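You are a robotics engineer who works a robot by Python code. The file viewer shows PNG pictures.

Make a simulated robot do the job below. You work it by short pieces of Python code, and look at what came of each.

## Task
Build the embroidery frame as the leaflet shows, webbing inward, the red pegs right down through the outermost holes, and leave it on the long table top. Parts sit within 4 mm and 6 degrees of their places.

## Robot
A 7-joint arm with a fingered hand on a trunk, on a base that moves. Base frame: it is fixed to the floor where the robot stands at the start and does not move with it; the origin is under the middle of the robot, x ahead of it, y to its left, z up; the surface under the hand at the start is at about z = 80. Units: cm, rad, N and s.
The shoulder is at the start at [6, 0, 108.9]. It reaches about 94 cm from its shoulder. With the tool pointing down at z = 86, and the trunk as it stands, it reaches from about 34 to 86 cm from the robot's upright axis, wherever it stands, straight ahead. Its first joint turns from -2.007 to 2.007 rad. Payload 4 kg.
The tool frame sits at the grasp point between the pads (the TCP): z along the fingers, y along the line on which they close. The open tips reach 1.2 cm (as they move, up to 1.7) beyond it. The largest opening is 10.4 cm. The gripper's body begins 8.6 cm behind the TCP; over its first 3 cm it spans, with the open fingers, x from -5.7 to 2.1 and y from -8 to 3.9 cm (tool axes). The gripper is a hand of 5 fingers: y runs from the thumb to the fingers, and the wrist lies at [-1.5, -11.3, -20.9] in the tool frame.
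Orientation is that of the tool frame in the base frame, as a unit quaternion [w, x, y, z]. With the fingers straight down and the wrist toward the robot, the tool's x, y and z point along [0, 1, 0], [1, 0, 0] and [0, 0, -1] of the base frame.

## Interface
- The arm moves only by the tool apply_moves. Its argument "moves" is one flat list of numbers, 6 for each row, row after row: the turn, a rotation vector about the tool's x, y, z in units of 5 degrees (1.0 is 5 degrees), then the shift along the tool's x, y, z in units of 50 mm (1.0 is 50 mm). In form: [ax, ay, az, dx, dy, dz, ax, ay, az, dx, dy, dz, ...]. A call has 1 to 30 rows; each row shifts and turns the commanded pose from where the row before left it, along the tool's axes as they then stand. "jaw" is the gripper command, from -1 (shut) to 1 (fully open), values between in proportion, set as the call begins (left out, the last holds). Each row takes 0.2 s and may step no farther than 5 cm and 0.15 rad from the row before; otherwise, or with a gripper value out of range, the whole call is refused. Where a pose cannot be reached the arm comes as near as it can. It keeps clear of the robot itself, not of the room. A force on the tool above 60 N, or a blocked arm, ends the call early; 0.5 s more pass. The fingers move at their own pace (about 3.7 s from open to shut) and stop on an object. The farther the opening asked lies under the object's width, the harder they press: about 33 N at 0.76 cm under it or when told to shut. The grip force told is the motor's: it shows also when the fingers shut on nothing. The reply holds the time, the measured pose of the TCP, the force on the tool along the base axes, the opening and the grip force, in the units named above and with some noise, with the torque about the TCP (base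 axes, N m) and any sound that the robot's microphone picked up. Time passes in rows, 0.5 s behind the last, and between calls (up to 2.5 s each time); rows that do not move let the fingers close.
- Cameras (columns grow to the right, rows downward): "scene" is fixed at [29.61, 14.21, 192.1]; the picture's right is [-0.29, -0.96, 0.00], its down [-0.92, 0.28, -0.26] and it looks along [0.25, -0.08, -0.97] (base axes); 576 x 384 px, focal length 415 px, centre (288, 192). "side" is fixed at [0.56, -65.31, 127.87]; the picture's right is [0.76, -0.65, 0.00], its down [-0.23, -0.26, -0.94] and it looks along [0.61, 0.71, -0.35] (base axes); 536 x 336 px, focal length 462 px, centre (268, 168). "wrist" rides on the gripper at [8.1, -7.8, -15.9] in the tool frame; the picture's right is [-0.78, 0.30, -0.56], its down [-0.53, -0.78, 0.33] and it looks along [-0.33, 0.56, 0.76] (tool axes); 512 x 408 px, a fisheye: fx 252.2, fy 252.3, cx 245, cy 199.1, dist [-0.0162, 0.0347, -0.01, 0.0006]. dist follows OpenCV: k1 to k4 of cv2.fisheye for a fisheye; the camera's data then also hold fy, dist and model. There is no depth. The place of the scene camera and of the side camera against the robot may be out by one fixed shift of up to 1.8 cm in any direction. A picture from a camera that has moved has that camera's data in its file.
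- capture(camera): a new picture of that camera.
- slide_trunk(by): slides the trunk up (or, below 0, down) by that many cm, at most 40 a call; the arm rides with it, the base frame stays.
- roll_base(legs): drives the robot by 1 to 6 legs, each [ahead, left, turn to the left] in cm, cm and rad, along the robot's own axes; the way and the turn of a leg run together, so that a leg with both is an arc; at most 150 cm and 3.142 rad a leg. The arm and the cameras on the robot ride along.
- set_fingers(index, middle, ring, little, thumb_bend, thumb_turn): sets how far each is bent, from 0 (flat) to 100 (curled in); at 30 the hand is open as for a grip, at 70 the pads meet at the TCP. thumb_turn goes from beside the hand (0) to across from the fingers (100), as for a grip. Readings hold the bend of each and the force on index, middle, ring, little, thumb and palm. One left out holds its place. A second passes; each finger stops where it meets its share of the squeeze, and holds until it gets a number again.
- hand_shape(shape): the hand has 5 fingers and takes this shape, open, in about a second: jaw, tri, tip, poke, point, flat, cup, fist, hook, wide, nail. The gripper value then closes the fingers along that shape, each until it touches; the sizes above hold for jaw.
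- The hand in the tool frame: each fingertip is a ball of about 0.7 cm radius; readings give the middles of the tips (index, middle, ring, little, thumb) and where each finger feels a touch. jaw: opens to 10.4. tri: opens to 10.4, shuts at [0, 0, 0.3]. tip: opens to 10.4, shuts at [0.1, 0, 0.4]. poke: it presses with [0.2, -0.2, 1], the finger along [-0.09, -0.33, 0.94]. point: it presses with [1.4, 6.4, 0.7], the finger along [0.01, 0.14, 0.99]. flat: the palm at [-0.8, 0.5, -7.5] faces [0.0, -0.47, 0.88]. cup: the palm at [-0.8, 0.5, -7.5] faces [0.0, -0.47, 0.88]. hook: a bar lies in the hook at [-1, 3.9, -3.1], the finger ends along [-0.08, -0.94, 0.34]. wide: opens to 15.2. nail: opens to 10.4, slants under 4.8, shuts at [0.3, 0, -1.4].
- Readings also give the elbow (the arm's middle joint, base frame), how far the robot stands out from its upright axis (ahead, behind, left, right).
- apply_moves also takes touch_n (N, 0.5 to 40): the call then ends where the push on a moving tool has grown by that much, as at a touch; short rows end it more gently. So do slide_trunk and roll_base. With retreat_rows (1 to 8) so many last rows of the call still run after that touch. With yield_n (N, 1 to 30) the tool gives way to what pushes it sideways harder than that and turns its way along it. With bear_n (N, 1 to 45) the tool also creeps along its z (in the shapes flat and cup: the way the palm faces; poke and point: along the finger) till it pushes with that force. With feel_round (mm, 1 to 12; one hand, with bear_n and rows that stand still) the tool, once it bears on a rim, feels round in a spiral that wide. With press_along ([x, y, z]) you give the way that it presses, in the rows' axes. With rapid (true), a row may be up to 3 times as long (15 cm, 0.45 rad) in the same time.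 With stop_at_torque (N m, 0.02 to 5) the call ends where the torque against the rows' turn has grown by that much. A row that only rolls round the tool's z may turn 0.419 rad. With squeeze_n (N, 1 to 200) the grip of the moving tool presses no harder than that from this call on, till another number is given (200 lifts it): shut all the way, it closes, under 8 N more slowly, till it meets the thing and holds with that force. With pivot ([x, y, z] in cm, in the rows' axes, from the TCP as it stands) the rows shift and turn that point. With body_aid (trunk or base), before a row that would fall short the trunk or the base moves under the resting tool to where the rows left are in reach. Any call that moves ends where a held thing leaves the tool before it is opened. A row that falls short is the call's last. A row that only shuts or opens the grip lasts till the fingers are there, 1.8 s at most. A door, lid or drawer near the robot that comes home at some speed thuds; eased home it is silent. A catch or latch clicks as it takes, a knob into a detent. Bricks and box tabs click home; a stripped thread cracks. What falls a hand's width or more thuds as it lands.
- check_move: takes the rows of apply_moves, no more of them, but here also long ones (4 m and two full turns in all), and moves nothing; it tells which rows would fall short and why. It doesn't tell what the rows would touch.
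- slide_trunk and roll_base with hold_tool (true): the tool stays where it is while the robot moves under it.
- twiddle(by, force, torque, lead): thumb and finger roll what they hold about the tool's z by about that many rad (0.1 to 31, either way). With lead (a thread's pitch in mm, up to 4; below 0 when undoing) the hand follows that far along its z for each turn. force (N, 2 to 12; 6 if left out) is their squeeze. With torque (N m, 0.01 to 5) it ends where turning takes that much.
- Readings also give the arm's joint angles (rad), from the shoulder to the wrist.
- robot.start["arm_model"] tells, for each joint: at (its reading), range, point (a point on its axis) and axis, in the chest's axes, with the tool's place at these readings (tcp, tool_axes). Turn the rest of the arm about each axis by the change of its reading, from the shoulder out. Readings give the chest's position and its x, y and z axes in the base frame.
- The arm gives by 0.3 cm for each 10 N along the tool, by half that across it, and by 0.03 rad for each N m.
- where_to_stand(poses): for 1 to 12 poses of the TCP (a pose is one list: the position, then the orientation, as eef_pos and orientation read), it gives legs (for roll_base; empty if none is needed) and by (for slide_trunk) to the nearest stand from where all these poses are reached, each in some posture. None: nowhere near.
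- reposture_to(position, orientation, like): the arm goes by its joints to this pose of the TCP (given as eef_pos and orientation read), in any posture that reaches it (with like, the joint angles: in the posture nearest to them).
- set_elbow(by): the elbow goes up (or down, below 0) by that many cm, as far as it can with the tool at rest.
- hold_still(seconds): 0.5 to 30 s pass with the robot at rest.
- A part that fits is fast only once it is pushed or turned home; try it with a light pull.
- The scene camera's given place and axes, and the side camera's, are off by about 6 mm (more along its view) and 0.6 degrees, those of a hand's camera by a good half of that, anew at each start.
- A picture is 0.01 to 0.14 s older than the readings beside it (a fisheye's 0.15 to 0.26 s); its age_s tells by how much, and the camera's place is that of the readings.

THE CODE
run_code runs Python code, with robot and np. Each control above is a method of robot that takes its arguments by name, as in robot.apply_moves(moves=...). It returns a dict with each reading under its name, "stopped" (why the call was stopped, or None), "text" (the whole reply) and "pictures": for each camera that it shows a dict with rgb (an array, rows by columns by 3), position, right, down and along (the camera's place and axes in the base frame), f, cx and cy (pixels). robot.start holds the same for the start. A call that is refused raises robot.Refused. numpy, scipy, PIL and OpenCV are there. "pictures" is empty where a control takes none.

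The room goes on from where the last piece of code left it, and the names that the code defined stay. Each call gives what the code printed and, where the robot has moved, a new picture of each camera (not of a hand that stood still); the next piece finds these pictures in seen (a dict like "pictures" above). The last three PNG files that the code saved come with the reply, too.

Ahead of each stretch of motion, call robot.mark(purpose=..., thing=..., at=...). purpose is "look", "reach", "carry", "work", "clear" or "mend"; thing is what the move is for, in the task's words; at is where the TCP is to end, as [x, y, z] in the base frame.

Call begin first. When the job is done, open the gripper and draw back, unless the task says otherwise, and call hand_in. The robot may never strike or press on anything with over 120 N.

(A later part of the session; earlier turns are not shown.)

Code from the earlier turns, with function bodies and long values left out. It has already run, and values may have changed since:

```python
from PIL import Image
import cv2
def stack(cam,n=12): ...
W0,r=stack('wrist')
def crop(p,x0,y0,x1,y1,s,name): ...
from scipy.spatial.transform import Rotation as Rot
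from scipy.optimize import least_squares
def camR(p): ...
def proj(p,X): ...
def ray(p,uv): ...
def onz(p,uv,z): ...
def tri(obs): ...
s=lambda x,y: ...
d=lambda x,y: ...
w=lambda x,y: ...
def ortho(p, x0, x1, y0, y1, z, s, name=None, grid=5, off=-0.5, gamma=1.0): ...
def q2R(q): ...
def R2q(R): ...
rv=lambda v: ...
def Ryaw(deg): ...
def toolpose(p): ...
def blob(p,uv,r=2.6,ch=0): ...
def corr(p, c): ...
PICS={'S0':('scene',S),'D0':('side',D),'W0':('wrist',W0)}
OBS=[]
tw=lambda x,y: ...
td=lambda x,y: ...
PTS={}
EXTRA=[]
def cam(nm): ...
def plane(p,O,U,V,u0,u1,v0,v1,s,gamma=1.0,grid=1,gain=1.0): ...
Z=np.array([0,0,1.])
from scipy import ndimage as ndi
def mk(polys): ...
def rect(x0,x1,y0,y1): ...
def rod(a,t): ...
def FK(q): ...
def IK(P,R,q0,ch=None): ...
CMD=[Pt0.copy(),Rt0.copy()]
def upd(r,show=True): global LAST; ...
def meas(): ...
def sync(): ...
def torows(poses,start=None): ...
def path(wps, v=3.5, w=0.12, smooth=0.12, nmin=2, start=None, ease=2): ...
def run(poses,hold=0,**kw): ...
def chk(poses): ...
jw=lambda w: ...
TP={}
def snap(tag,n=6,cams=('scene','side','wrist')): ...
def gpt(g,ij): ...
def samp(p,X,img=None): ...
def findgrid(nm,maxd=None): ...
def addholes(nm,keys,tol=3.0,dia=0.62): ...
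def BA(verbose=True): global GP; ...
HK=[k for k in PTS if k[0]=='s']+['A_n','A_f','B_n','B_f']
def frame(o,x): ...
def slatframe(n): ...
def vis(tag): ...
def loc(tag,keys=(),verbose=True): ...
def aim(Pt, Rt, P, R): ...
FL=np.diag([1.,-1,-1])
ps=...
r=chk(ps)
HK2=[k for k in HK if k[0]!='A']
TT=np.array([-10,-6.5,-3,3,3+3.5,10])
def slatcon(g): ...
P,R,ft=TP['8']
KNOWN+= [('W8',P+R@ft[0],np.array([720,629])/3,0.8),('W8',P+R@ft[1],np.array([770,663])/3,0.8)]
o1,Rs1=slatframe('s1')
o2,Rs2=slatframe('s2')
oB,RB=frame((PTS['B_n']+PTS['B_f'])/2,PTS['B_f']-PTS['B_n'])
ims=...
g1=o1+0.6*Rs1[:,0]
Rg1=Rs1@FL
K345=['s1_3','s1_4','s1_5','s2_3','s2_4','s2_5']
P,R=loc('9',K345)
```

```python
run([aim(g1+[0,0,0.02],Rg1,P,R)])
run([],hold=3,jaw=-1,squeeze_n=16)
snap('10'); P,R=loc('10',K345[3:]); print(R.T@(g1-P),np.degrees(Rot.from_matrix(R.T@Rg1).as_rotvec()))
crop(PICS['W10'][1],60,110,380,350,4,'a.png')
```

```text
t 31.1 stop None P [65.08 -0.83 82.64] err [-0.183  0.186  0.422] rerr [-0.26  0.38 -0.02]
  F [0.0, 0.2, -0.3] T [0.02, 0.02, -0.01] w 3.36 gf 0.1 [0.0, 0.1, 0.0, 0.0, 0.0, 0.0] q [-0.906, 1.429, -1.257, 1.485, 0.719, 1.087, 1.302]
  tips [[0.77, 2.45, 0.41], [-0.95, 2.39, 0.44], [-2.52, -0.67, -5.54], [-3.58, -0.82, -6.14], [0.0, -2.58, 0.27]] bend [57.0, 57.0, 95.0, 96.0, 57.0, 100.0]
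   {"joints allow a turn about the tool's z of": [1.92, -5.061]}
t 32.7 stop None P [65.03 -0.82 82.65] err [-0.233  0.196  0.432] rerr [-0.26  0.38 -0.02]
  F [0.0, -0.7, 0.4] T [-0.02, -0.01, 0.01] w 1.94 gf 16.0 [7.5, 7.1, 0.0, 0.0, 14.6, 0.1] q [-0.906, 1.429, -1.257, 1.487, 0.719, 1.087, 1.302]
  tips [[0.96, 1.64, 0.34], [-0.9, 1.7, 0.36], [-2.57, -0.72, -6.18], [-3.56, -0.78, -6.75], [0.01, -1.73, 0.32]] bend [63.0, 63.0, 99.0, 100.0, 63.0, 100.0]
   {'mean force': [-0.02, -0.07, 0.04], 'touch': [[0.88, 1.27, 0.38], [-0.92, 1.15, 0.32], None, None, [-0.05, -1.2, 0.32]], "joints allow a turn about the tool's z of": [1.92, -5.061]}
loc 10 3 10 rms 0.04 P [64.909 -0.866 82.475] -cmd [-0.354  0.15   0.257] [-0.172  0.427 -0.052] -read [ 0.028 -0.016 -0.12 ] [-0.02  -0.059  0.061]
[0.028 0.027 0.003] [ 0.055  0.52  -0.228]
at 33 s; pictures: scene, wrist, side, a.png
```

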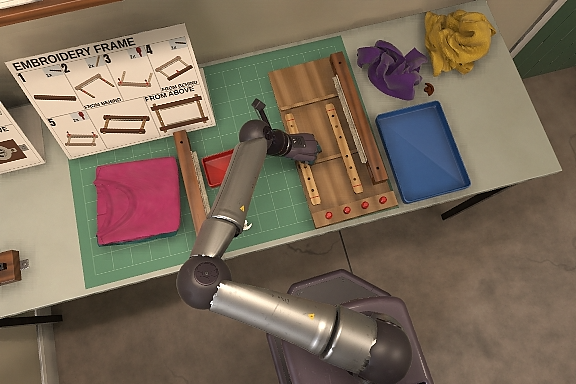

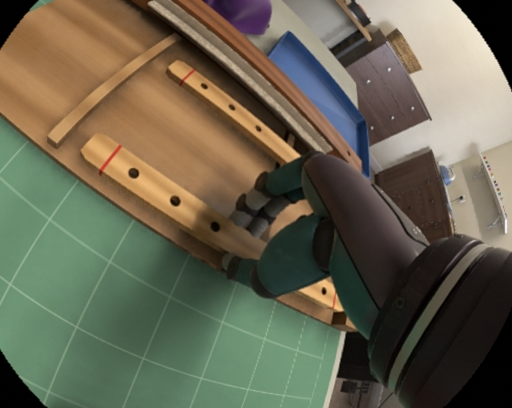

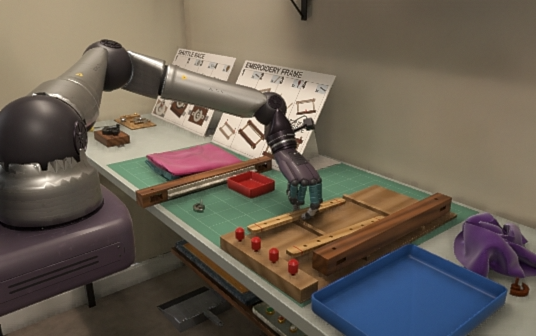

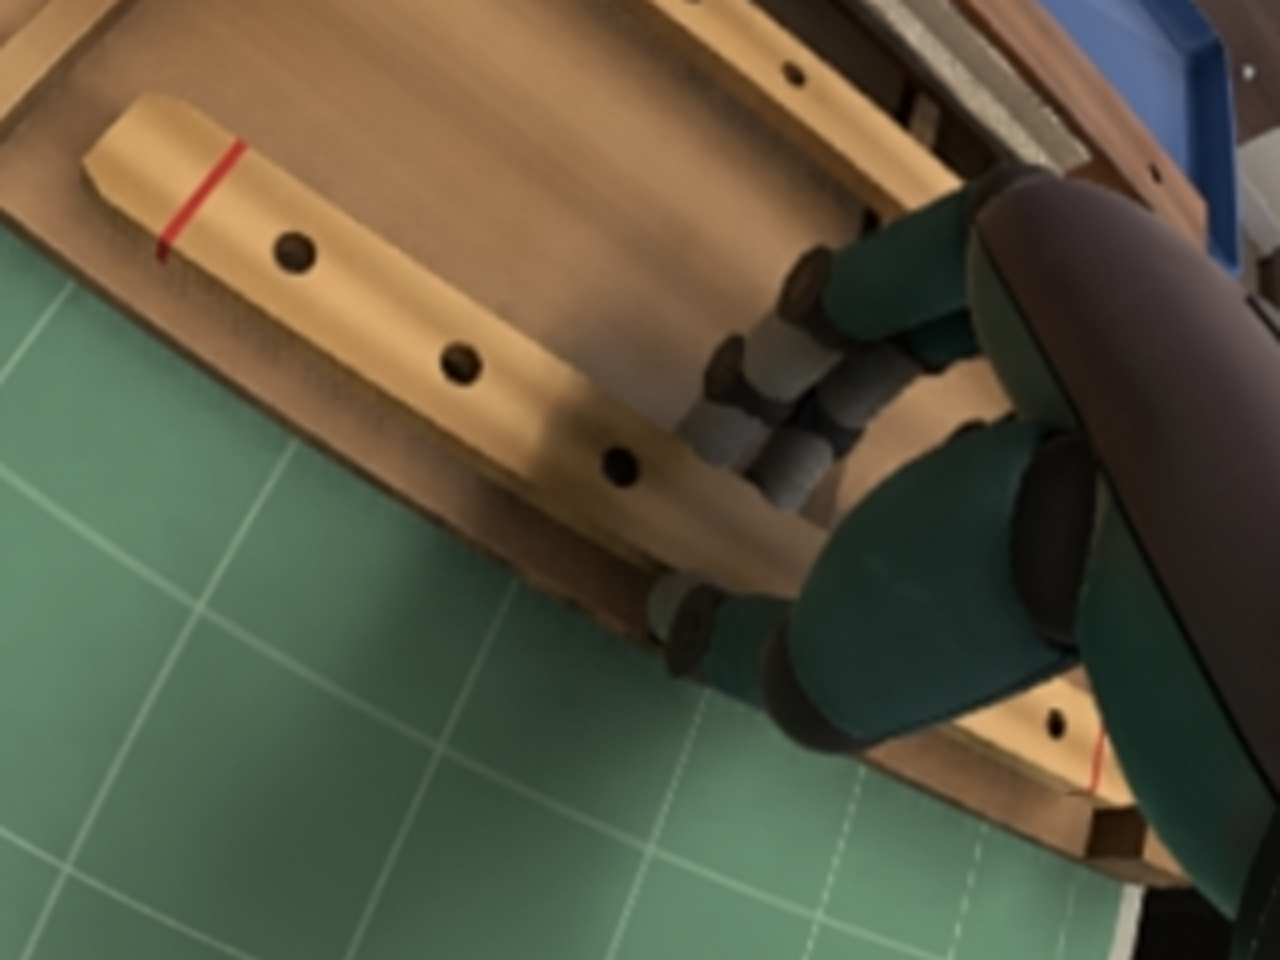

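```python
def wood(c): return (c[...,0]>c[...,1]*1.12)&(c[...,1]>c[...,2]*1.05)&(c[...,0]>35)
def glove(c): return (c[...,2]>c[...,0]*1.1)&(c[...,2]>c[...,1]*0.84)
def circ(c,r,n=16):
    a=np.arange(n)*2*np.pi/n; N=np.stack([np.cos(a),np.sin(a),0*a],1); return [(np.array(c)+r*v,np.cross(Z,v),-v,0) for v in N]
def slatmodel(holes=range(6),rng=((-13,13),),ends=(-1,1)):
    E=[]
    for i in holes: E+=circ([TT[i],0,0],0.38)
    for a,b in rng:
        for u in np.arange(a,b,0.4):
            if abs(abs(u)-11.9)<0.35: continue
            for s_ in(1,-1): E.append((np.array([u,1.2*s_,0]),np.array([1.,0,0]),np.array([0,s_,0.]),1))
    for s_ in ends:
        for v in np.linspace(-.6,.6,5): E.append((np.array([14.*s_,v,0]),np.array([0,1.,0]),np.array([s_,0,0.]),1))
    return E
def railmodel(holes=(-1,1),rng=((-19.6,19.6),),ends=(-1,1),sides=(1,-1)):
    E=[]
    for s_ in holes: E+=circ([16.5*s_,0,0],0.38)
    for a,b in rng:
        for u in np.arange(a,b,0.5):
            for s_ in sides:
                if s_==1 and abs(u)<14.2: continue
                E.append((np.array([u,1.8*s_,0]),np.array([1.,0,0]),np.array([0,s_,0.]),2))
    for s_ in ends:
        for v in np.linspace(-1.4,1.4,8): E.append((np.array([20.*s_,v,0]),np.array([0,1.,0]),np.array([s_,0,0.]),2))
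    return E
HANDPOLY=np.array([(300,150),(320,148),(345,160),(378,182),(412,225),(430,238),(455,228),(512,240),(512,408),(395,408),(365,360),(366,342),(345,322),(333,296),(329,281),(272,303),(250,297),(248,280),(256,255),(280,228),(305,212),(300,180)],np.int32)
HM=np.zeros((408,512),np.uint8); cv2.fillPoly(HM,[HANDPOLY],1)
yy,xx=np.mgrid[0:408,0:512]; HM[(np.asarray(W0['rgb']).sum(2)<25)&(np.hypot(xx-245,yy-199)>240)]=1; HM=cv2.dilate(HM,np.ones((3,3),np.uint8))
def fit(o,R,views,rad=(2.5,1.5,1.0),prior=(1,1,1,.1,.1,.1),verbose=True,draw=None):
    # views: {picture: model edges}; returns the pose and its sd in the thing's axes
    x=np.zeros(6+2*len(views)); pose=lambda x:(o+R@x[:3],R@rv(x[3:6]))
    for rr in rad:
        oo,RR=pose(x); M=[]
        for n,E in views.items():
            p=cam(n); img=np.asarray(p['rgb'],np.float32); g=ndi.spline_filter(img@np.array([.45,.4,.15],np.float32),3)
            X=np.array([e[0] for e in E]); T=np.array([e[1] for e in E]); N=np.array([e[2] for e in E]); K=np.array([e[3] for e in E])
            u=proj(p,oo+X@RR.T); t=proj(p,oo+(X+.01*T)@RR.T)-u; t/=np.linalg.norm(t,axis=1,keepdims=True); nn=np.stack([-t[:,1],t[:,0]],1)
            nn*=np.sign(((proj(p,oo+(X+.01*N)@RR.T)-u)*nn).sum(1))[:,None]
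            ss=np.arange(-rr-.7,rr+.71,.1); Q=u[:,None]+ss[None,:,None]*nn[:,None]-.5
            pr=ndi.map_coordinates(g,[Q[...,1],Q[...,0]],order=3,prefilter=False,mode='nearest'); gr=pr[:,:-12]-pr[:,12:]; sm=ss[6:-6]
            gr=np.where((K==2)[:,None],abs(gr),gr); k=gr.argmax(1); st=gr.max(1); ok=(k>0)&(k<len(sm)-1)&(st>np.where(K==2,7,9))
            m=u+sm[k][:,None]*nn; H,Wd=g.shape; ok&=(m[:,0]>4)&(m[:,0]<Wd-4)&(m[:,1]>4)&(m[:,1]<H-4)
            px=lambda a:(np.clip(a[:,1].astype(int),0,H-1),np.clip(a[:,0].astype(int),0,Wd-1))
            ok&=wood(img[px(m-1.5*nn)])&~glove(img[px(m+2*nn)])
            if n[0]=='W': ok&=HM[px(m)]==0
            sg=np.where(K==2,.4,.3)*np.sqrt(1+(20/np.maximum(st,1))**2)*(1 if n[0]=='W' else np.where(K==0,1.7,1.1))
            M.append((p,X[ok],m[ok],nn[ok],sg[ok],K[ok],n))
        def f(x):
            oo,RR=pose(x)
            return np.concatenate([x[:6]/np.array(prior),x[6:]/0.3]+[(((proj(p,oo+X@RR.T)-m)*nn).sum(1)+np.where(K==0,x[6+2*i],x[7+2*i]))/sg for i,(p,X,m,nn,sg,K,n) in enumerate(M)])
        so=least_squares(f,x,loss='cauchy',f_scale=1.5); x=so.x
    sd=np.sqrt(np.diag(np.linalg.pinv(so.jac.T@so.jac))); oo,RR=pose(x)
    if verbose: print(' fit',[(m[6],len(m[1])) for m in M],'d',x[:3],np.degrees(x[3:6]).round(2),'sd',sd[:3],np.degrees(sd[3:6]).round(2),'bias',x[6:].round(2),'chi',np.median(abs(so.fun)).round(2))
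    if draw:
        ims=[]
        for p,X,m,nn,sg,K,n in M:
            u=proj(p,oo+np.array([e[0] for e in views[n]])@RR.T); H,Wd=p['rgb'].shape[:2]
            x0,y0=np.maximum(u.min(0)-15,0).astype(int); x1,y1=np.minimum(u.max(0)+15,[Wd,H]).astype(int); s_=min(1200/(x1-x0),700/(y1-y0))
            im=cv2.resize(np.clip(p['rgb'],0,255).astype(np.uint8)[y0:y1,x0:x1],None,fx=s_,fy=s_,interpolation=cv2.INTER_CUBIC)
            for a in u: cv2.circle(im,tuple(((a-[x0,y0])*s_).astype(int).tolist()),1,(0,255,255),-1)
            for a in m: cv2.circle(im,tuple(((a-[x0,y0])*s_).astype(int).tolist()),1,(255,0,255),-1)
            ims.append(np.pad(im,((0,0),(0,1210-im.shape[1]),(0,0))))
        Image.fromarray(np.vstack(ims)).save(draw)
    return oo,RR
WH=slatmodel([0,3,4,5],((-12,-7),(2.5,13)),(1,))
os_,Rs_=fit(o1,Rs1,{'W10':WH},draw='a.png'); fit(o1,Rs1,{'W9':WH}); fit(o1,Rs1,{'W8':WH}); fit(o1,Rs1,{'D7':slatmodel(),'S7':slatmodel()})
P,R=vis('10'); INH=(R.T@(os_-P),R.T@Rs_); print(INH[0],np.degrees(Rot.from_matrix(INH[1]@FL).as_rotvec()))
def toolfor(o,R,inh): Rt=R@inh[1].T; return o-Rt@inh[0],Rt
def slatgoal(oB,RB,side,out):
    # slat's top centre and axes in the rail's slot, drawn out by 'out' cm
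    return oB+RB@np.array([16.5*side,10+out,-1.35]),RB@rv([0,0,np.pi/2])
Pg,Rg=toolfor(*slatgoal(oB,RB,1,5.8+1.2),INH); Pe,_=toolfor(*slatgoal(oB,RB,1,0),INH); print(Pg,Pe)
OFF=np.array([-.25,.15,.3])
ps=path([(CMD[0]+[0.3,0,5.5],CMD[1]),(Pg-OFF+[0,1.5,4],Rg),(Pg-OFF,Rg)],v=3,w=0.13,smooth=0.1,ease=3)
r=chk(ps); assert 'every row' in r['text']
robot.mark(purpose='carry',thing='slat',at=Pe.tolist())
run(ps,hold=2)
snap('11'); P,R=loc('11',[])
```

```text
fit [('W10', 120)] d [0.027 0.024 0.023] [ 0.62 -0.33 -0.04] sd [0.005 0.011 0.017] [1.08 0.1  0.05] bias [-0.03  0.07] chi 0.23
 fit [('W9', 126)] d [ 0.016 -0.048 -0.014] [-1.34 -0.03  0.05] sd [0.006 0.011 0.017] [1.18 0.1  0.05] bias [ 0.03 -0.  ] chi 0.26
 fit [('W8', 110)] d [ 0.01  -0.005 -0.018] [-0.81 -0.2   0.1 ] sd [0.006 0.013 0.026] [1.56 0.14 0.06] bias [-0.04  0.08] chi 0.23
 fit [('D7', 216), ('S7', 225)] d [ 0.048 -0.022 -0.049] [-3.48  0.14 -0.04] sd [0.018 0.008 0.01 ] [1.92 0.07 0.07] bias [-0.15  0.36  0.14  0.01] chi 0.27
[-0.546  0.006 -0.015] [ 0.676  0.852 -0.186]
[88.015 -1.954 83.796] [87.91  -8.953 83.796]
19 every row is in reach
fingertips at the last pose, as now bent (base frame): [[89.8, -1.1, 83.3], [89.8, -2.9, 83.4], [87.3, -4.4, 90.0], [87.2, -5.5, 90.5], [86.4, -2.0, 83.4]]
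t 37.0 stop None P [88.18 -1.95 83.8 ] err [-0.085  0.154  0.304] rerr [ 0.05  0.01 -0.09]
  F [0.6, 0.1, -1.2] T [0.02, -0.03, 0.0] w 1.94 gf 16.1 [7.2, 7.4, 0.0, 0.0, 14.6, 0.0] q [-0.145, 1.178, -0.415, 0.995, 0.78, 0.421, -0.504]
  tips [[0.96, 1.64, 0.34], [-0.9, 1.7, 0.36], [-2.49, -0.49, -6.65], [-3.64, -0.58, -7.08], [0.01, -1.73, 0.32]] bend [63.0, 62.0, 100.0, 100.0, 63.0, 100.0]
   {'mean force': [-0.04, -0.03, -0.68], 'touch': [[0.89, 1.22, 0.42], [-0.9, 1.32, 0.41], None, None, [0.01, -1.26, 0.33]], "joints allow a turn about the tool's z of": [1.222, -1.047]}
loc 11 0 4 rms 0.05 P [88.039 -1.896 83.763] -cmd [-0.226  0.208  0.267] [ 0.098  0.08  -0.088] -read [0.012 0.111 0.012] [ 0.019 -0.003 -0.026]
at 37 s; pictures: scene, wrist, side, a.png
```

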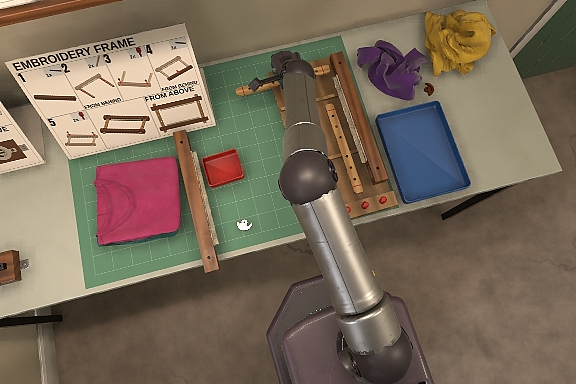

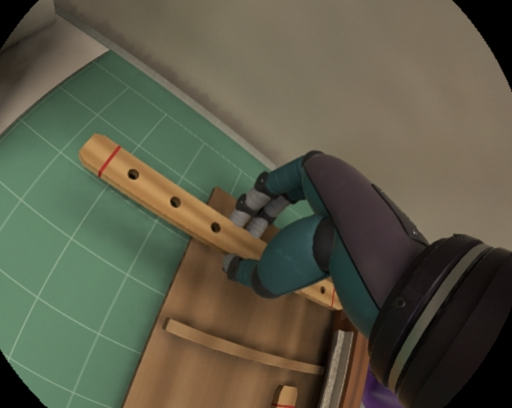

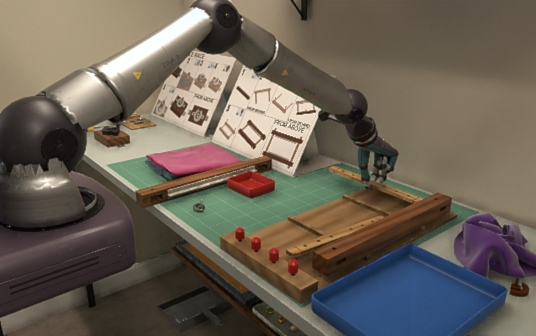

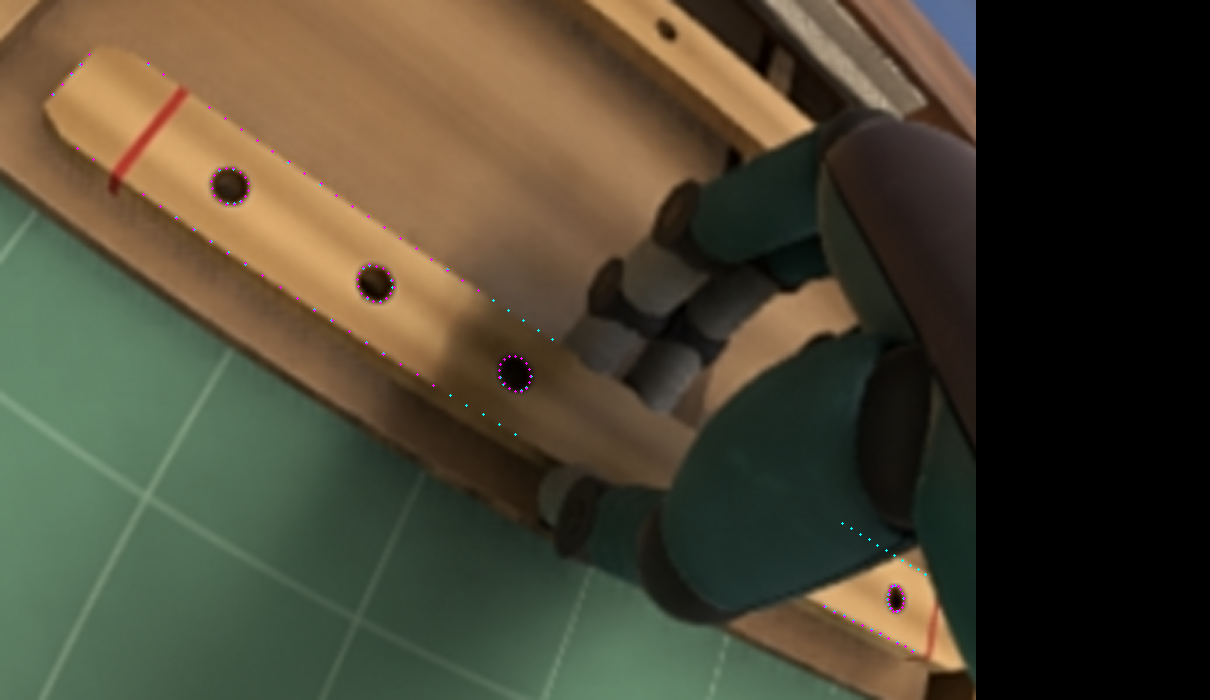

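```python
def rel(o,R,og,Rg):
    e=Rg.T@(o-og); a=np.degrees(Rot.from_matrix(Rg.T@R).as_rotvec())
    print('  centre',e,'rpy',a.round(2),'lead tip',Rg.T@(o-14*R[:,0]-og+14*Rg[:,0]),'tail',Rg.T@(o+14*R[:,0]-og-14*Rg[:,0]))
og,Rgs=slatgoal(oB,RB,1,0)
SD=slatmodel([0,1,4,5],((-13,-4),(4,13)))
def slatnow(tag,sd=SD,**kw):
    P,R=vis(tag); o,Rr=P+R@INH[0],R@INH[1]
    a=fit(o,Rr,{'W'+tag:WH}); rel(*a,og,Rgs)
    b=fit(*a,{'D'+tag:sd,'S'+tag:sd},prior=(1,1,1,.01,.1,.1),rad=(1.5,1),**kw); rel(*b,og,Rgs)
    return a,b
a,b=slatnow('11',draw='a.png')
```

```text
fit [('W11', 129)] d [-0.04   0.009 -0.014] [-0.01 -1.15  1.  ] sd [0.006 0.011 0.017] [1.13 0.1  0.05] bias [-0.1   0.09] chi 0.27
  centre [ 7.019 -0.013 -0.048] rpy [ 0.07 -1.25  0.91] lead tip [ 7.024 -0.236 -0.354] tail [7.014 0.209 0.257]
 fit [('D11', 131), ('S11', 97)] d [-0.084 -0.055 -0.032] [-0.16 -0.24 -0.03] sd [0.023 0.027 0.02 ] [0.57 0.12 0.16] bias [-0.15 -0.01  0.04  0.08] chi 0.31
  centre [ 6.937 -0.07  -0.082] rpy [-0.09 -1.49  0.88] lead tip [ 6.943 -0.286 -0.446] tail [6.93  0.146 0.281]
at 37 s; pictures: a.png
```

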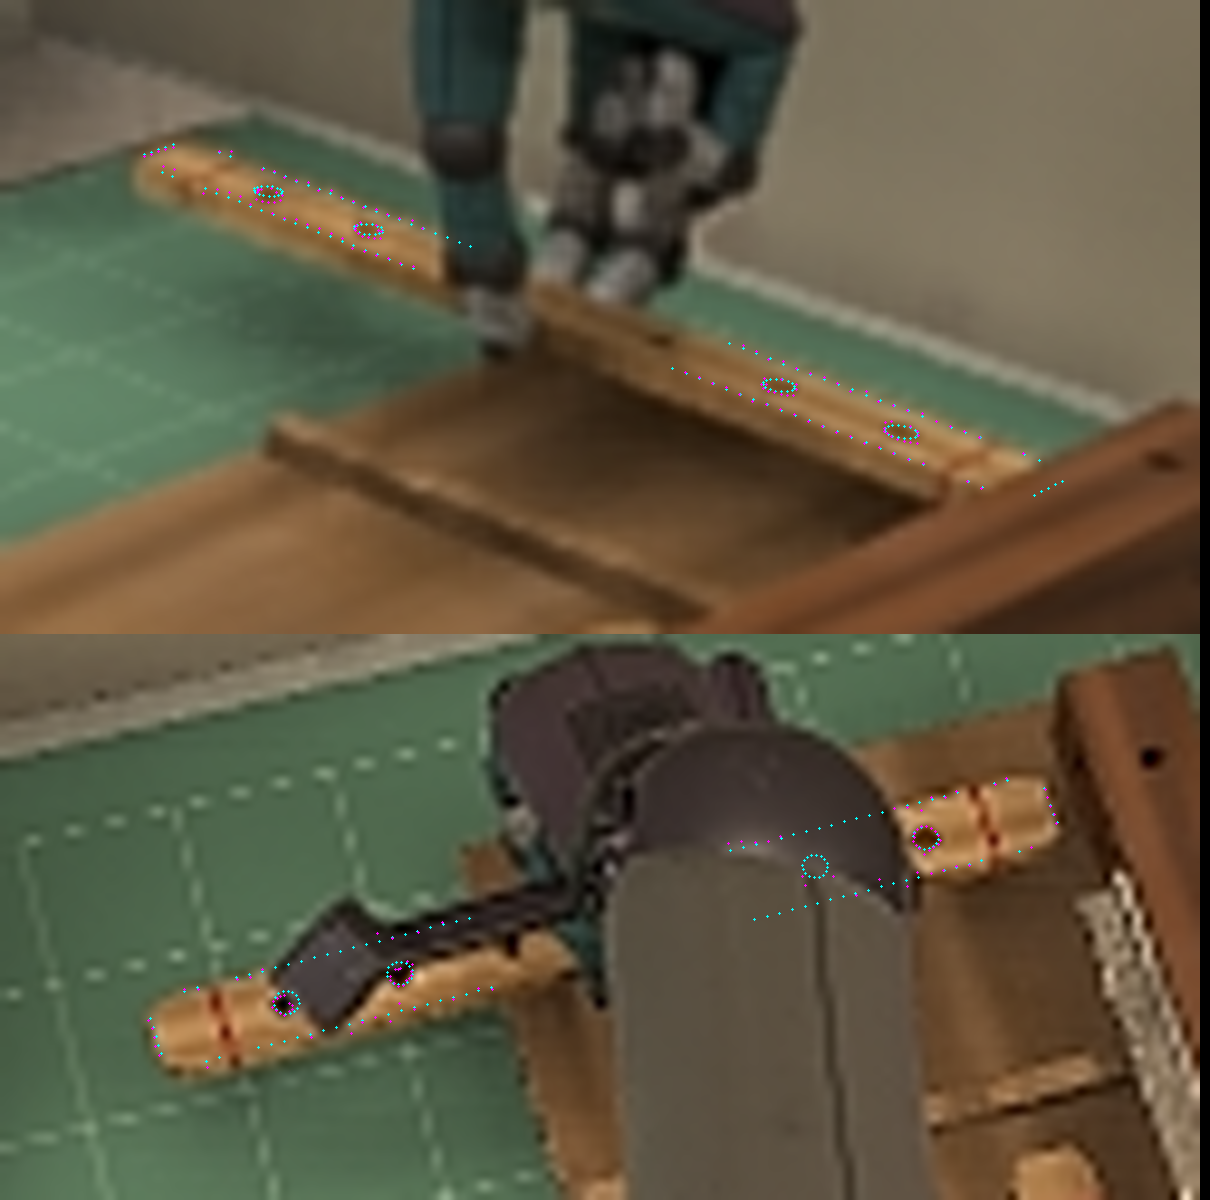

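```python
def avg(a,b,w=.5): return (1-w)*a[0]+w*b[0], a[1]@rv(w*Rot.from_matrix(a[1].T@b[1]).as_rotvec())
def moveobj(cur,goal,P):
    dR=goal[1]@cur[1].T; Pn=goal[0]+dR@(P-cur[0]); return CMD[0]+(Pn-P),dR@CMD[1]
cur=avg(a,b,.4)
run(path([moveobj(cur,slatgoal(oB,RB,1,5.8),vis('11')[0])],v=0.5,ease=0),hold=2)
snap('12'); loc('12',[]); a,b=slatnow('12')
```

```text
t 38.1 stop None P [87.95 -3.2  83.75] err [-0.271  0.089  0.206] rerr [-0.14  0.08 -0.01]
  F [-0.3, 0.4, -0.2] T [-0.02, 0.02, 0.02] w 1.94 gf 15.5 [7.2, 7.3, 0.0, 0.0, 14.5, 0.1] q [-0.15, 1.182, -0.443, 0.998, 0.766, 0.415, -0.485]
  tips [[0.96, 1.64, 0.34], [-0.9, 1.7, 0.36], [-2.49, -0.49, -6.65], [-3.64, -0.58, -7.08], [0.01, -1.73, 0.32]] bend [63.0, 62.0, 100.0, 100.0, 63.0, 100.0]
   {'mean force': [-0.05, -0.29, -0.08], 'touch': [[0.87, 1.26, 0.44], [-0.84, 1.39, 0.4], None, None, [-0.02, -1.25, 0.35]], "joints allow a turn about the tool's z of": [1.222, -1.047]}
loc 12 0 5 rms 0.07 P [88.002 -3.062 83.756] -cmd [-0.219  0.227  0.212] [-0.236  0.106 -0.073] -read [ 0.016  0.106 -0.074] [-0.002 -0.002  0.205]
 fit [('W12', 129)] d [-0.037  0.01  -0.014] [ 0.13 -1.14  1.  ] sd [0.006 0.011 0.017] [1.13 0.1  0.05] bias [-0.09  0.1 ] chi 0.29
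  centre [ 5.855  0.016 -0.038] rpy [0.23 0.44 0.02] lead tip [5.855 0.01  0.069] tail [ 5.855  0.023 -0.144]
 fit [('D12', 133), ('S12', 97)] d [-0.078  0.062  0.004] [-0.41 -0.13 -0.11] sd [0.024 0.027 0.02 ] [0.75 0.12 0.15] bias [-0.19  0.01  0.14  0.04] chi 0.39
  centre [ 5.777  0.078 -0.033] rpy [-0.18  0.31 -0.09] lead tip [5.777 0.099 0.042] tail [ 5.777  0.057 -0.109]
at 38 s; pictures: scene, wrist, side
```

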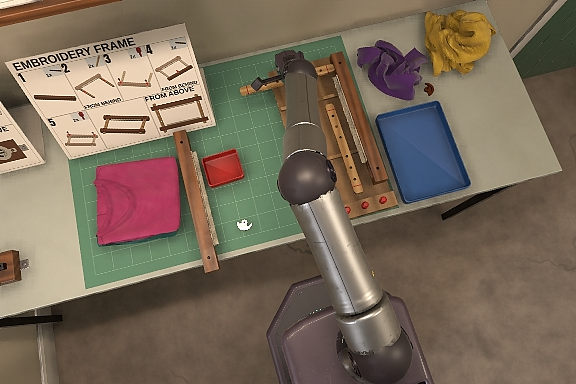

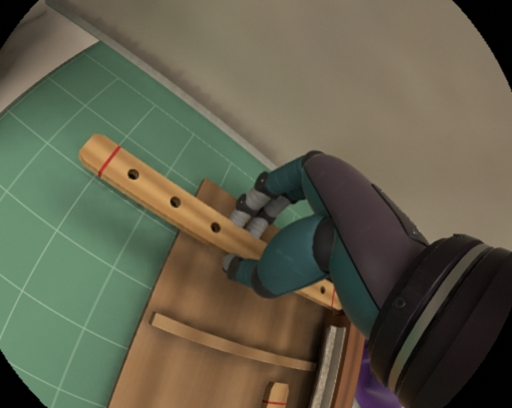

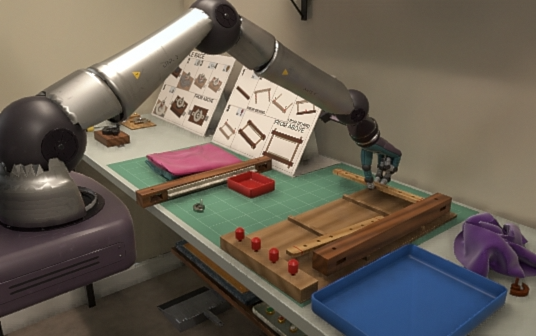

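```python
def railholes(n,o,R):
    p=cam(n); return np.array([onz(p,blob(p,proj(p,o+16.5*s_*R[:,0]),2.3),(o+16.5*s_*R[:,0])[2]) for s_ in(-1,1)])
H0=railholes('S12',oB,RB); print(H0-[PTS['B_n'],PTS['B_f']])
robot.mark(purpose='work',thing='slat',at=Pe.tolist())
cur=avg(a,b,.5); ax=RB[:,1]
run(path([(CMD[0]-2.4*ax+[0.03,0,-0.02],CMD[1])],v=0.35,ease=0),touch_n=4)
snap('13'); loc('13',[]); a,b=slatnow('13'); print(railholes('S13',oB,RB)-H0)
```

```text
[[-0.008  0.013  0.   ]
 [-0.005  0.052 -0.   ]]
t 40.5 stop None P [88.23 -5.72 83.74] err [ 0.015 -0.031  0.216] rerr [-0.14  0.08 -0.01]
  F [-0.2, -1.1, -1.0] T [0.04, 0.0, -0.05] w 1.94 gf 15.9 [7.1, 7.5, 0.0, 0.0, 14.7, 0.0] q [-0.103, 1.185, -0.431, 0.986, 0.789, 0.428, -0.543]
  tips [[0.96, 1.64, 0.34], [-0.9, 1.7, 0.36], [-2.49, -0.49, -6.65], [-3.64, -0.58, -7.08], [0.01, -1.73, 0.32]] bend [63.0, 62.0, 100.0, 100.0, 63.0, 100.0]
   {'touch': [[0.89, 1.19, 0.35], [-0.95, 1.37, 0.36], None, None, [0.06, -1.29, 0.23]], "joints allow a turn about the tool's z of": [1.222, -1.047]}
loc 13 0 4 rms 0.07 P [88.009 -5.605 83.752] -cmd [-0.206  0.084  0.228] [-0.263  0.163 -0.115] -read [-0.052  0.077 -0.107] [0.009 0.006 0.108]
 fit [('W13', 129)] d [-0.042  0.011 -0.018] [-0.34 -0.94  0.89] sd [0.006 0.011 0.017] [1.12 0.1  0.05] bias [-0.1   0.06] chi 0.3
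  centre [ 3.308 -0.028 -0.046] rpy [-0.18  0.68 -0.12] lead tip [3.309 0.001 0.119] tail [ 3.307 -0.057 -0.211]
 fit [('D13', 121), ('S13', 84)] d [0.019 0.004 0.033] [-0.43 -0.1  -0.1 ] sd [0.028 0.027 0.021] [0.76 0.13 0.16] bias [-0.04 -0.03  0.25  0.04] chi 0.38
  centre [ 3.327 -0.023 -0.013] rpy [-0.61  0.58 -0.22] lead tip [3.327 0.03  0.128] tail [ 3.326 -0.077 -0.153]
[[ 0.    -0.001  0.   ]
 [-0.001  0.01   0.   ]]
at 41 s; pictures: scene, wrist, side
```

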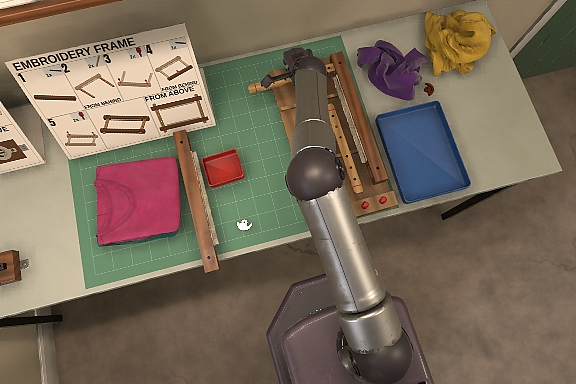

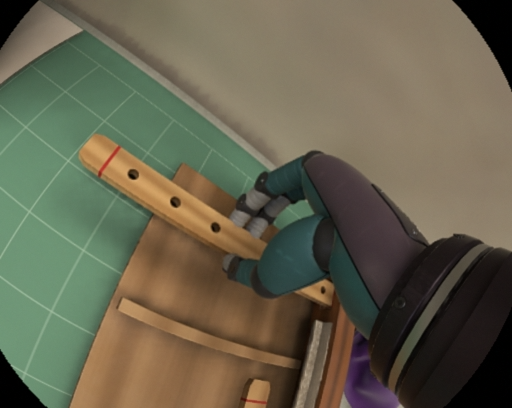

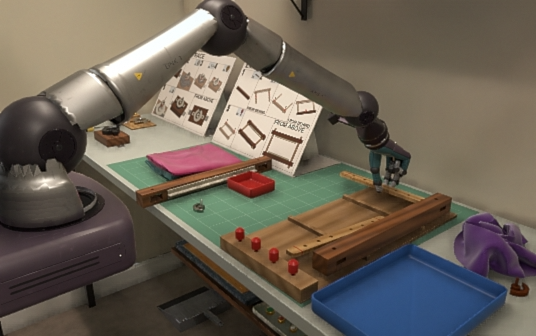

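```python
run(path([(CMD[0]-3.15*ax+[-0.02,0,0],CMD[1])],v=0.4,ease=1),touch_n=4)
snap('14'); loc('14',[]); WH=slatmodel([3,4,5],((-8,-7),(2.5,13)),(1,)); SD2=slatmodel([1,2,4,5],((-7,-3),(4,13)),(1,)); a,b=slatnow('14',SD2); print(railholes('S14',oB,RB)-H0)
o_=PTS['B_f']+[0,0,-1.3]
ims=[plane(cam(n),o_,RB[:,1],-RB[:,0],-6,26,-3,3,45) for n in('S14','D14','W14')]
Image.fromarray(np.vstack(ims)).save('a.png'); crop(PICS['D14'][1],410,180,470,225,16,'b.png')
```

```text
t 42.9 stop None P [88.02 -8.77 83.69] err [-0.128  0.069  0.166] rerr [-0.14  0.08 -0.01]
  F [-0.7, 0.9, 0.8] T [0.0, 0.01, 0.0] w 1.97 gf 15.2 [7.6, 7.9, 0.0, 0.0, 15.2, 0.0] q [-0.033, 1.19, -0.394, 0.967, 0.789, 0.436, -0.6]
  tips [[0.81, 1.73, 0.45], [-0.82, 1.64, 0.26], [-2.49, -0.49, -6.65], [-3.64, -0.58, -7.08], [0.01, -1.73, 0.32]] bend [63.0, 63.0, 100.0, 100.0, 63.0, 100.0]
   {'touch': [[0.89, 1.17, 0.32], [-1.03, 1.16, 0.33], None, None, [-0.03, -1.27, 0.35]], "joints allow a turn about the tool's z of": [1.396, -0.873]}
loc 14 0 4 rms 0.06 P [87.936 -8.642 83.542] -cmd [-0.212  0.197  0.018] [-0.183  0.229 -0.117] -read [-0.004  0.039 -0.055] [0.002 0.002 0.123]
 fit [('W14', 106)] d [-0.007  0.023 -0.018] [-0.2  -0.05  0.49] sd [0.007 0.023 0.046] [1.41 0.36 0.18] bias [-0.11  0.19] chi 0.27
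  centre [ 0.306  0.012 -0.257] rpy [ 0.03  1.49 -0.52] lead tip [0.311 0.14  0.106] tail [ 0.3   -0.117 -0.621]
 fit [('D14', 109), ('S14', 60)] d [-0.046 -0.083 -0.01 ] [-0.1  -0.21  0.56] sd [0.032 0.05  0.03 ] [0.57 0.18 0.3 ] bias [-0.12  0.05  0.24  0.11] chi 0.32
  centre [ 0.258 -0.071 -0.266] rpy [-0.07  1.27  0.04] lead tip [ 0.262 -0.081  0.045] tail [ 0.255 -0.061 -0.578]
[[-0.012  0.236  0.   ]
 [-0.07  -0.681  0.   ]]
at 43 s; pictures: scene, wrist, side, a.png, b.png
```

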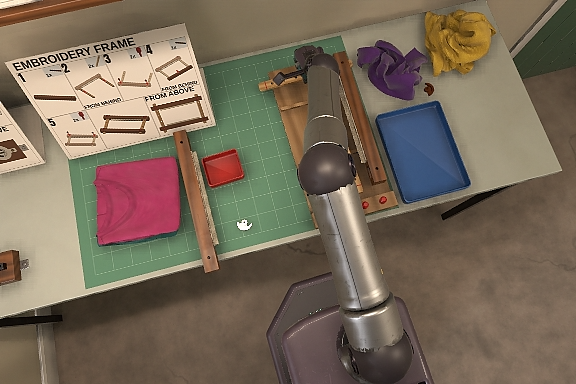

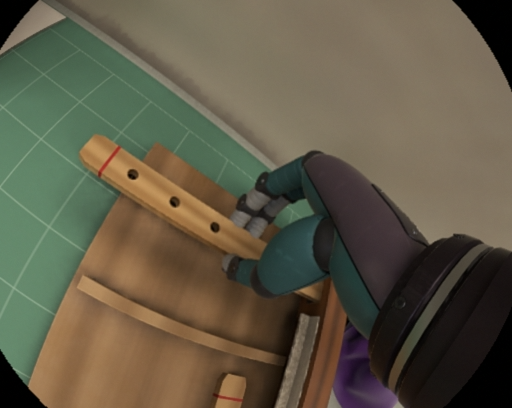

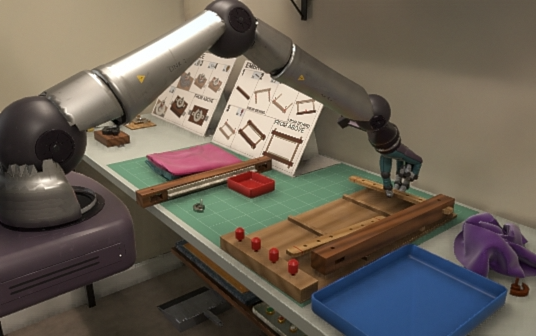

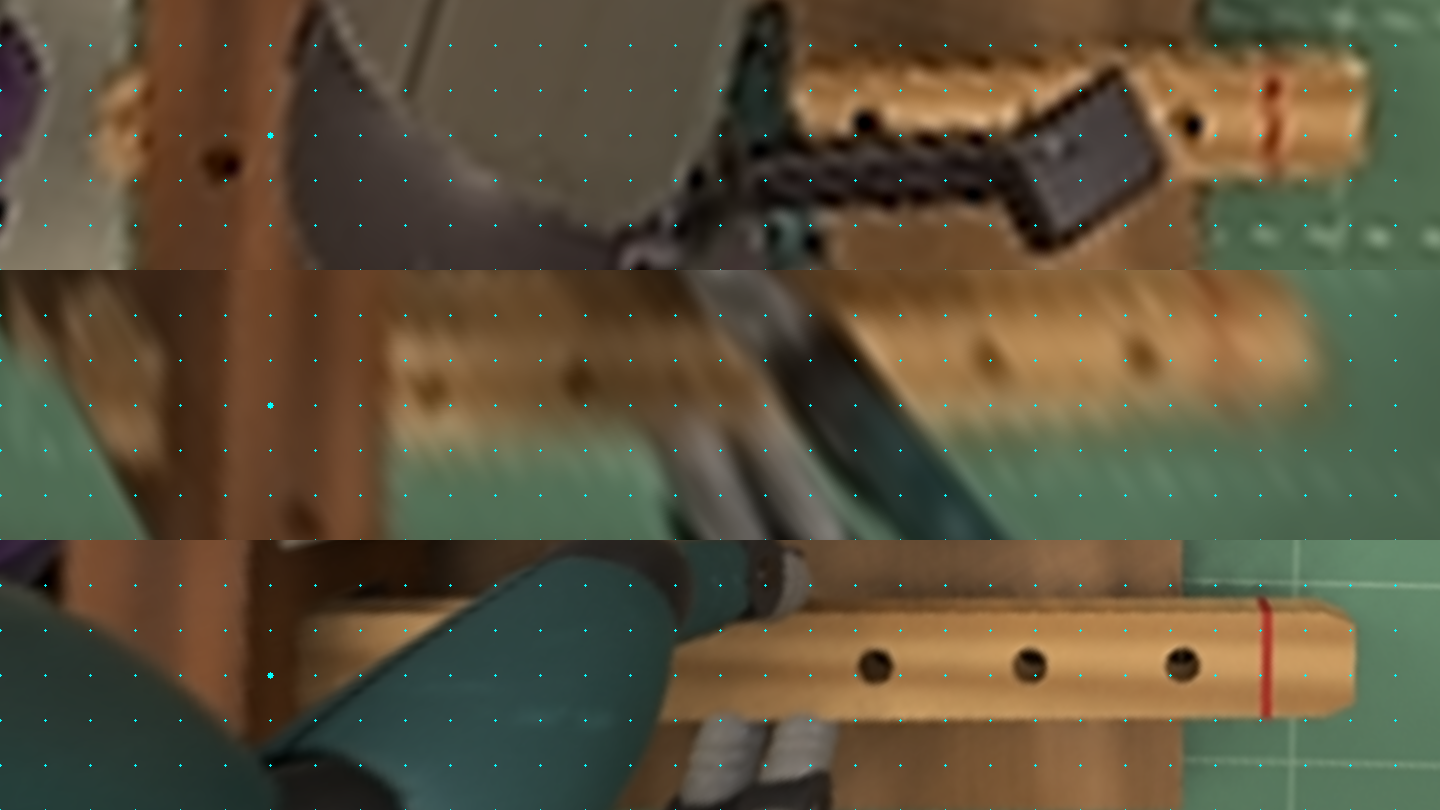

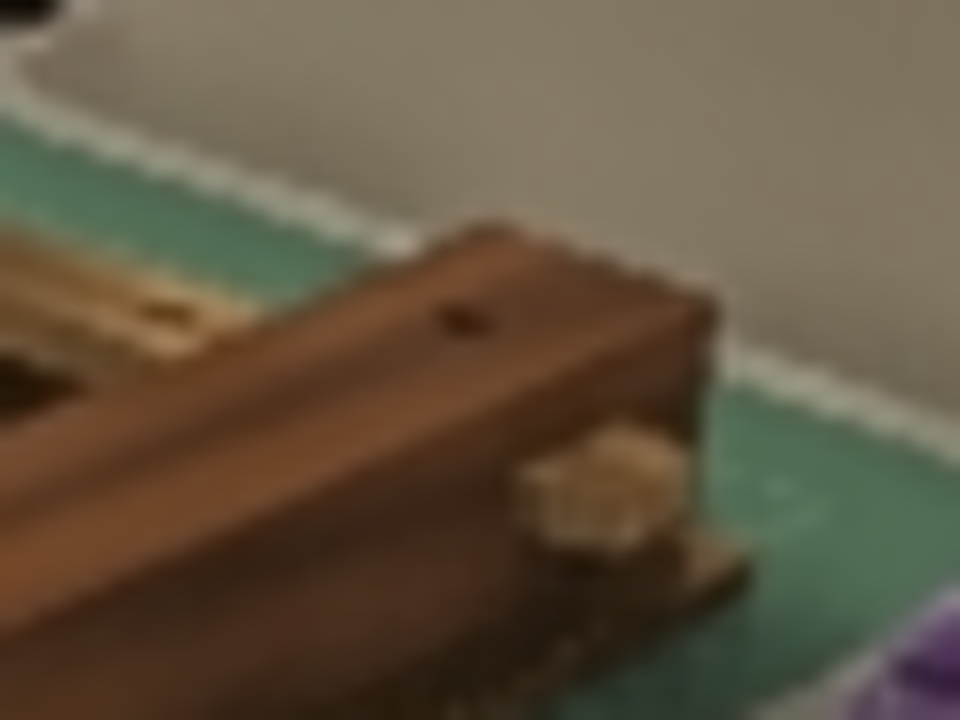

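```python
RM=railmodel()
def railfrom(n,o,R):
    h=railholes(n,o,R)-(H0-[PTS['B_n'],PTS['B_f']])*[.5,.5,0]; return frame(h.mean(0),h[1]-h[0])
FLAT=(1,1,.003,.0005,.0002,.1)
oB0,RB0=oB.copy(),RB.copy()
print('ref'); r0=fit(oB0,RB0,{'S7':RM,'D7':RM},prior=FLAT,rad=(1.5,1))
oB,RB=railfrom('S14',oB0+[0,-.2,0],rv([0,0,-.028])@RB0); print(oB,RB[:,0])
fit(oB,RB,{'S14':RM,'D14':RM},prior=FLAT,rad=(1.5,1))
def slatgoal(oB,RB,side,out): return oB+RB@np.array([16.5*side,10+out,-1.31]),RB@rv([0,0,np.pi/2])
og,Rgs=slatgoal(oB,RB,1,0); cur=avg(a,b,.6); rel(*cur,og,Rgs)
out=(Rgs.T@(cur[0]-og))[0]
P,R=vis('14'); goal=slatgoal(oB,RB,1,out)
Pn,Rn=moveobj(cur,goal,P)
# part of the pitch is give in the fingers, which comes back by itself
dr=Rot.from_matrix(Rn@CMD[1].T).as_rotvec(); print(Pn-CMD[0],np.degrees(dr)); dr[0]*=0.6; dr[1]=0
run(path([(Pn,rv(dr)@CMD[1])],v=0.3,ease=0),hold=1)
snap('15'); loc('15',[]); a,b=slatnow('15',SD2); print(railholes('S15',oB,RB)-H0)
```

```text
ref
 fit [('S7', 141), ('D7', 144)] d [-0.026  0.02  -0.001] [0. 0. 0.] sd [0.022 0.014 0.003] [0.03 0.01 0.05] bias [ 0.18 -0.03 -0.06  0.13] chi 0.18
[ 71.213 -19.455  85.173] [ 0.999 -0.042 -0.   ]
 fit [('S14', 129), ('D14', 139)] d [-0.042 -0.033  0.001] [-0.   -0.   -0.31] sd [0.022 0.016 0.003] [0.03 0.01 0.06] bias [ 0.01  0.14 -0.05 -0.08] chi 0.27
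  centre [ 0.932  0.213 -0.303] rpy [-0.05  1.36  1.38] lead tip [ 0.939 -0.123  0.029] tail [ 0.924  0.549 -0.635]
[ 0.227 -0.009  0.317] [ 1.359 -0.006 -1.376]
t 43.7 stop None P [88.28 -8.79 83.79] err [-0.094  0.057 -0.051] rerr [-0.14  0.05 -0.  ]
  F [-0.6, 0.2, 1.2] T [0.0, 0.02, 0.01] w 1.97 gf 15.6 [7.3, 8.0, 0.0, 0.1, 15.2, 0.0] q [-0.037, 1.19, -0.403, 0.96, 0.792, 0.443, -0.572]
  tips [[0.78, 1.54, 0.34], [-0.82, 1.64, 0.26], [-2.49, -0.49, -6.65], [-3.64, -0.58, -7.08], [0.01, -1.73, 0.32]] bend [63.0, 63.0, 100.0, 100.0, 63.0, 100.0]
   {'touch': [[0.75, 1.21, 0.42], [-0.9, 1.23, 0.32], None, None, [0.04, -1.18, 0.3]], "joints allow a turn about the tool's z of": [1.222, -0.873]}
loc 15 0 4 rms 0.07 P [88.057 -8.75  83.7  ] -cmd [-0.317  0.098 -0.141] [-0.293  0.077  0.316] -read [-0.195  0.035 -0.274] [-0.075  0.077  0.197]
 fit [('W15', 106)] d [-0.015  0.042  0.   ] [-0.24 -0.23  0.56] sd [0.007 0.024 0.047] [1.45 0.37 0.18] bias [-0.09  0.22] chi 0.28
  centre [ 0.848  0.165 -0.128] rpy [-0.16  0.6   0.17] lead tip [0.849 0.124 0.019] tail [ 0.847  0.205 -0.274]
 fit [('D15', 107), ('S15', 59)] d [ 0.059 -0.135  0.113] [-0.23 -0.75  0.54] sd [0.033 0.056 0.033] [0.62 0.22 0.35] bias [-0.11  0.1   0.16  0.18] chi 0.37
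  centre [ 0.909  0.031 -0.015] rpy [-0.38 -0.15  0.71] lead tip [ 0.91  -0.142 -0.051] tail [0.908 0.204 0.02 ]
[[-0.059  0.246  0.   ]
 [-0.085 -0.783 -0.   ]]
at 44 s; pictures: scene, wrist, side
```

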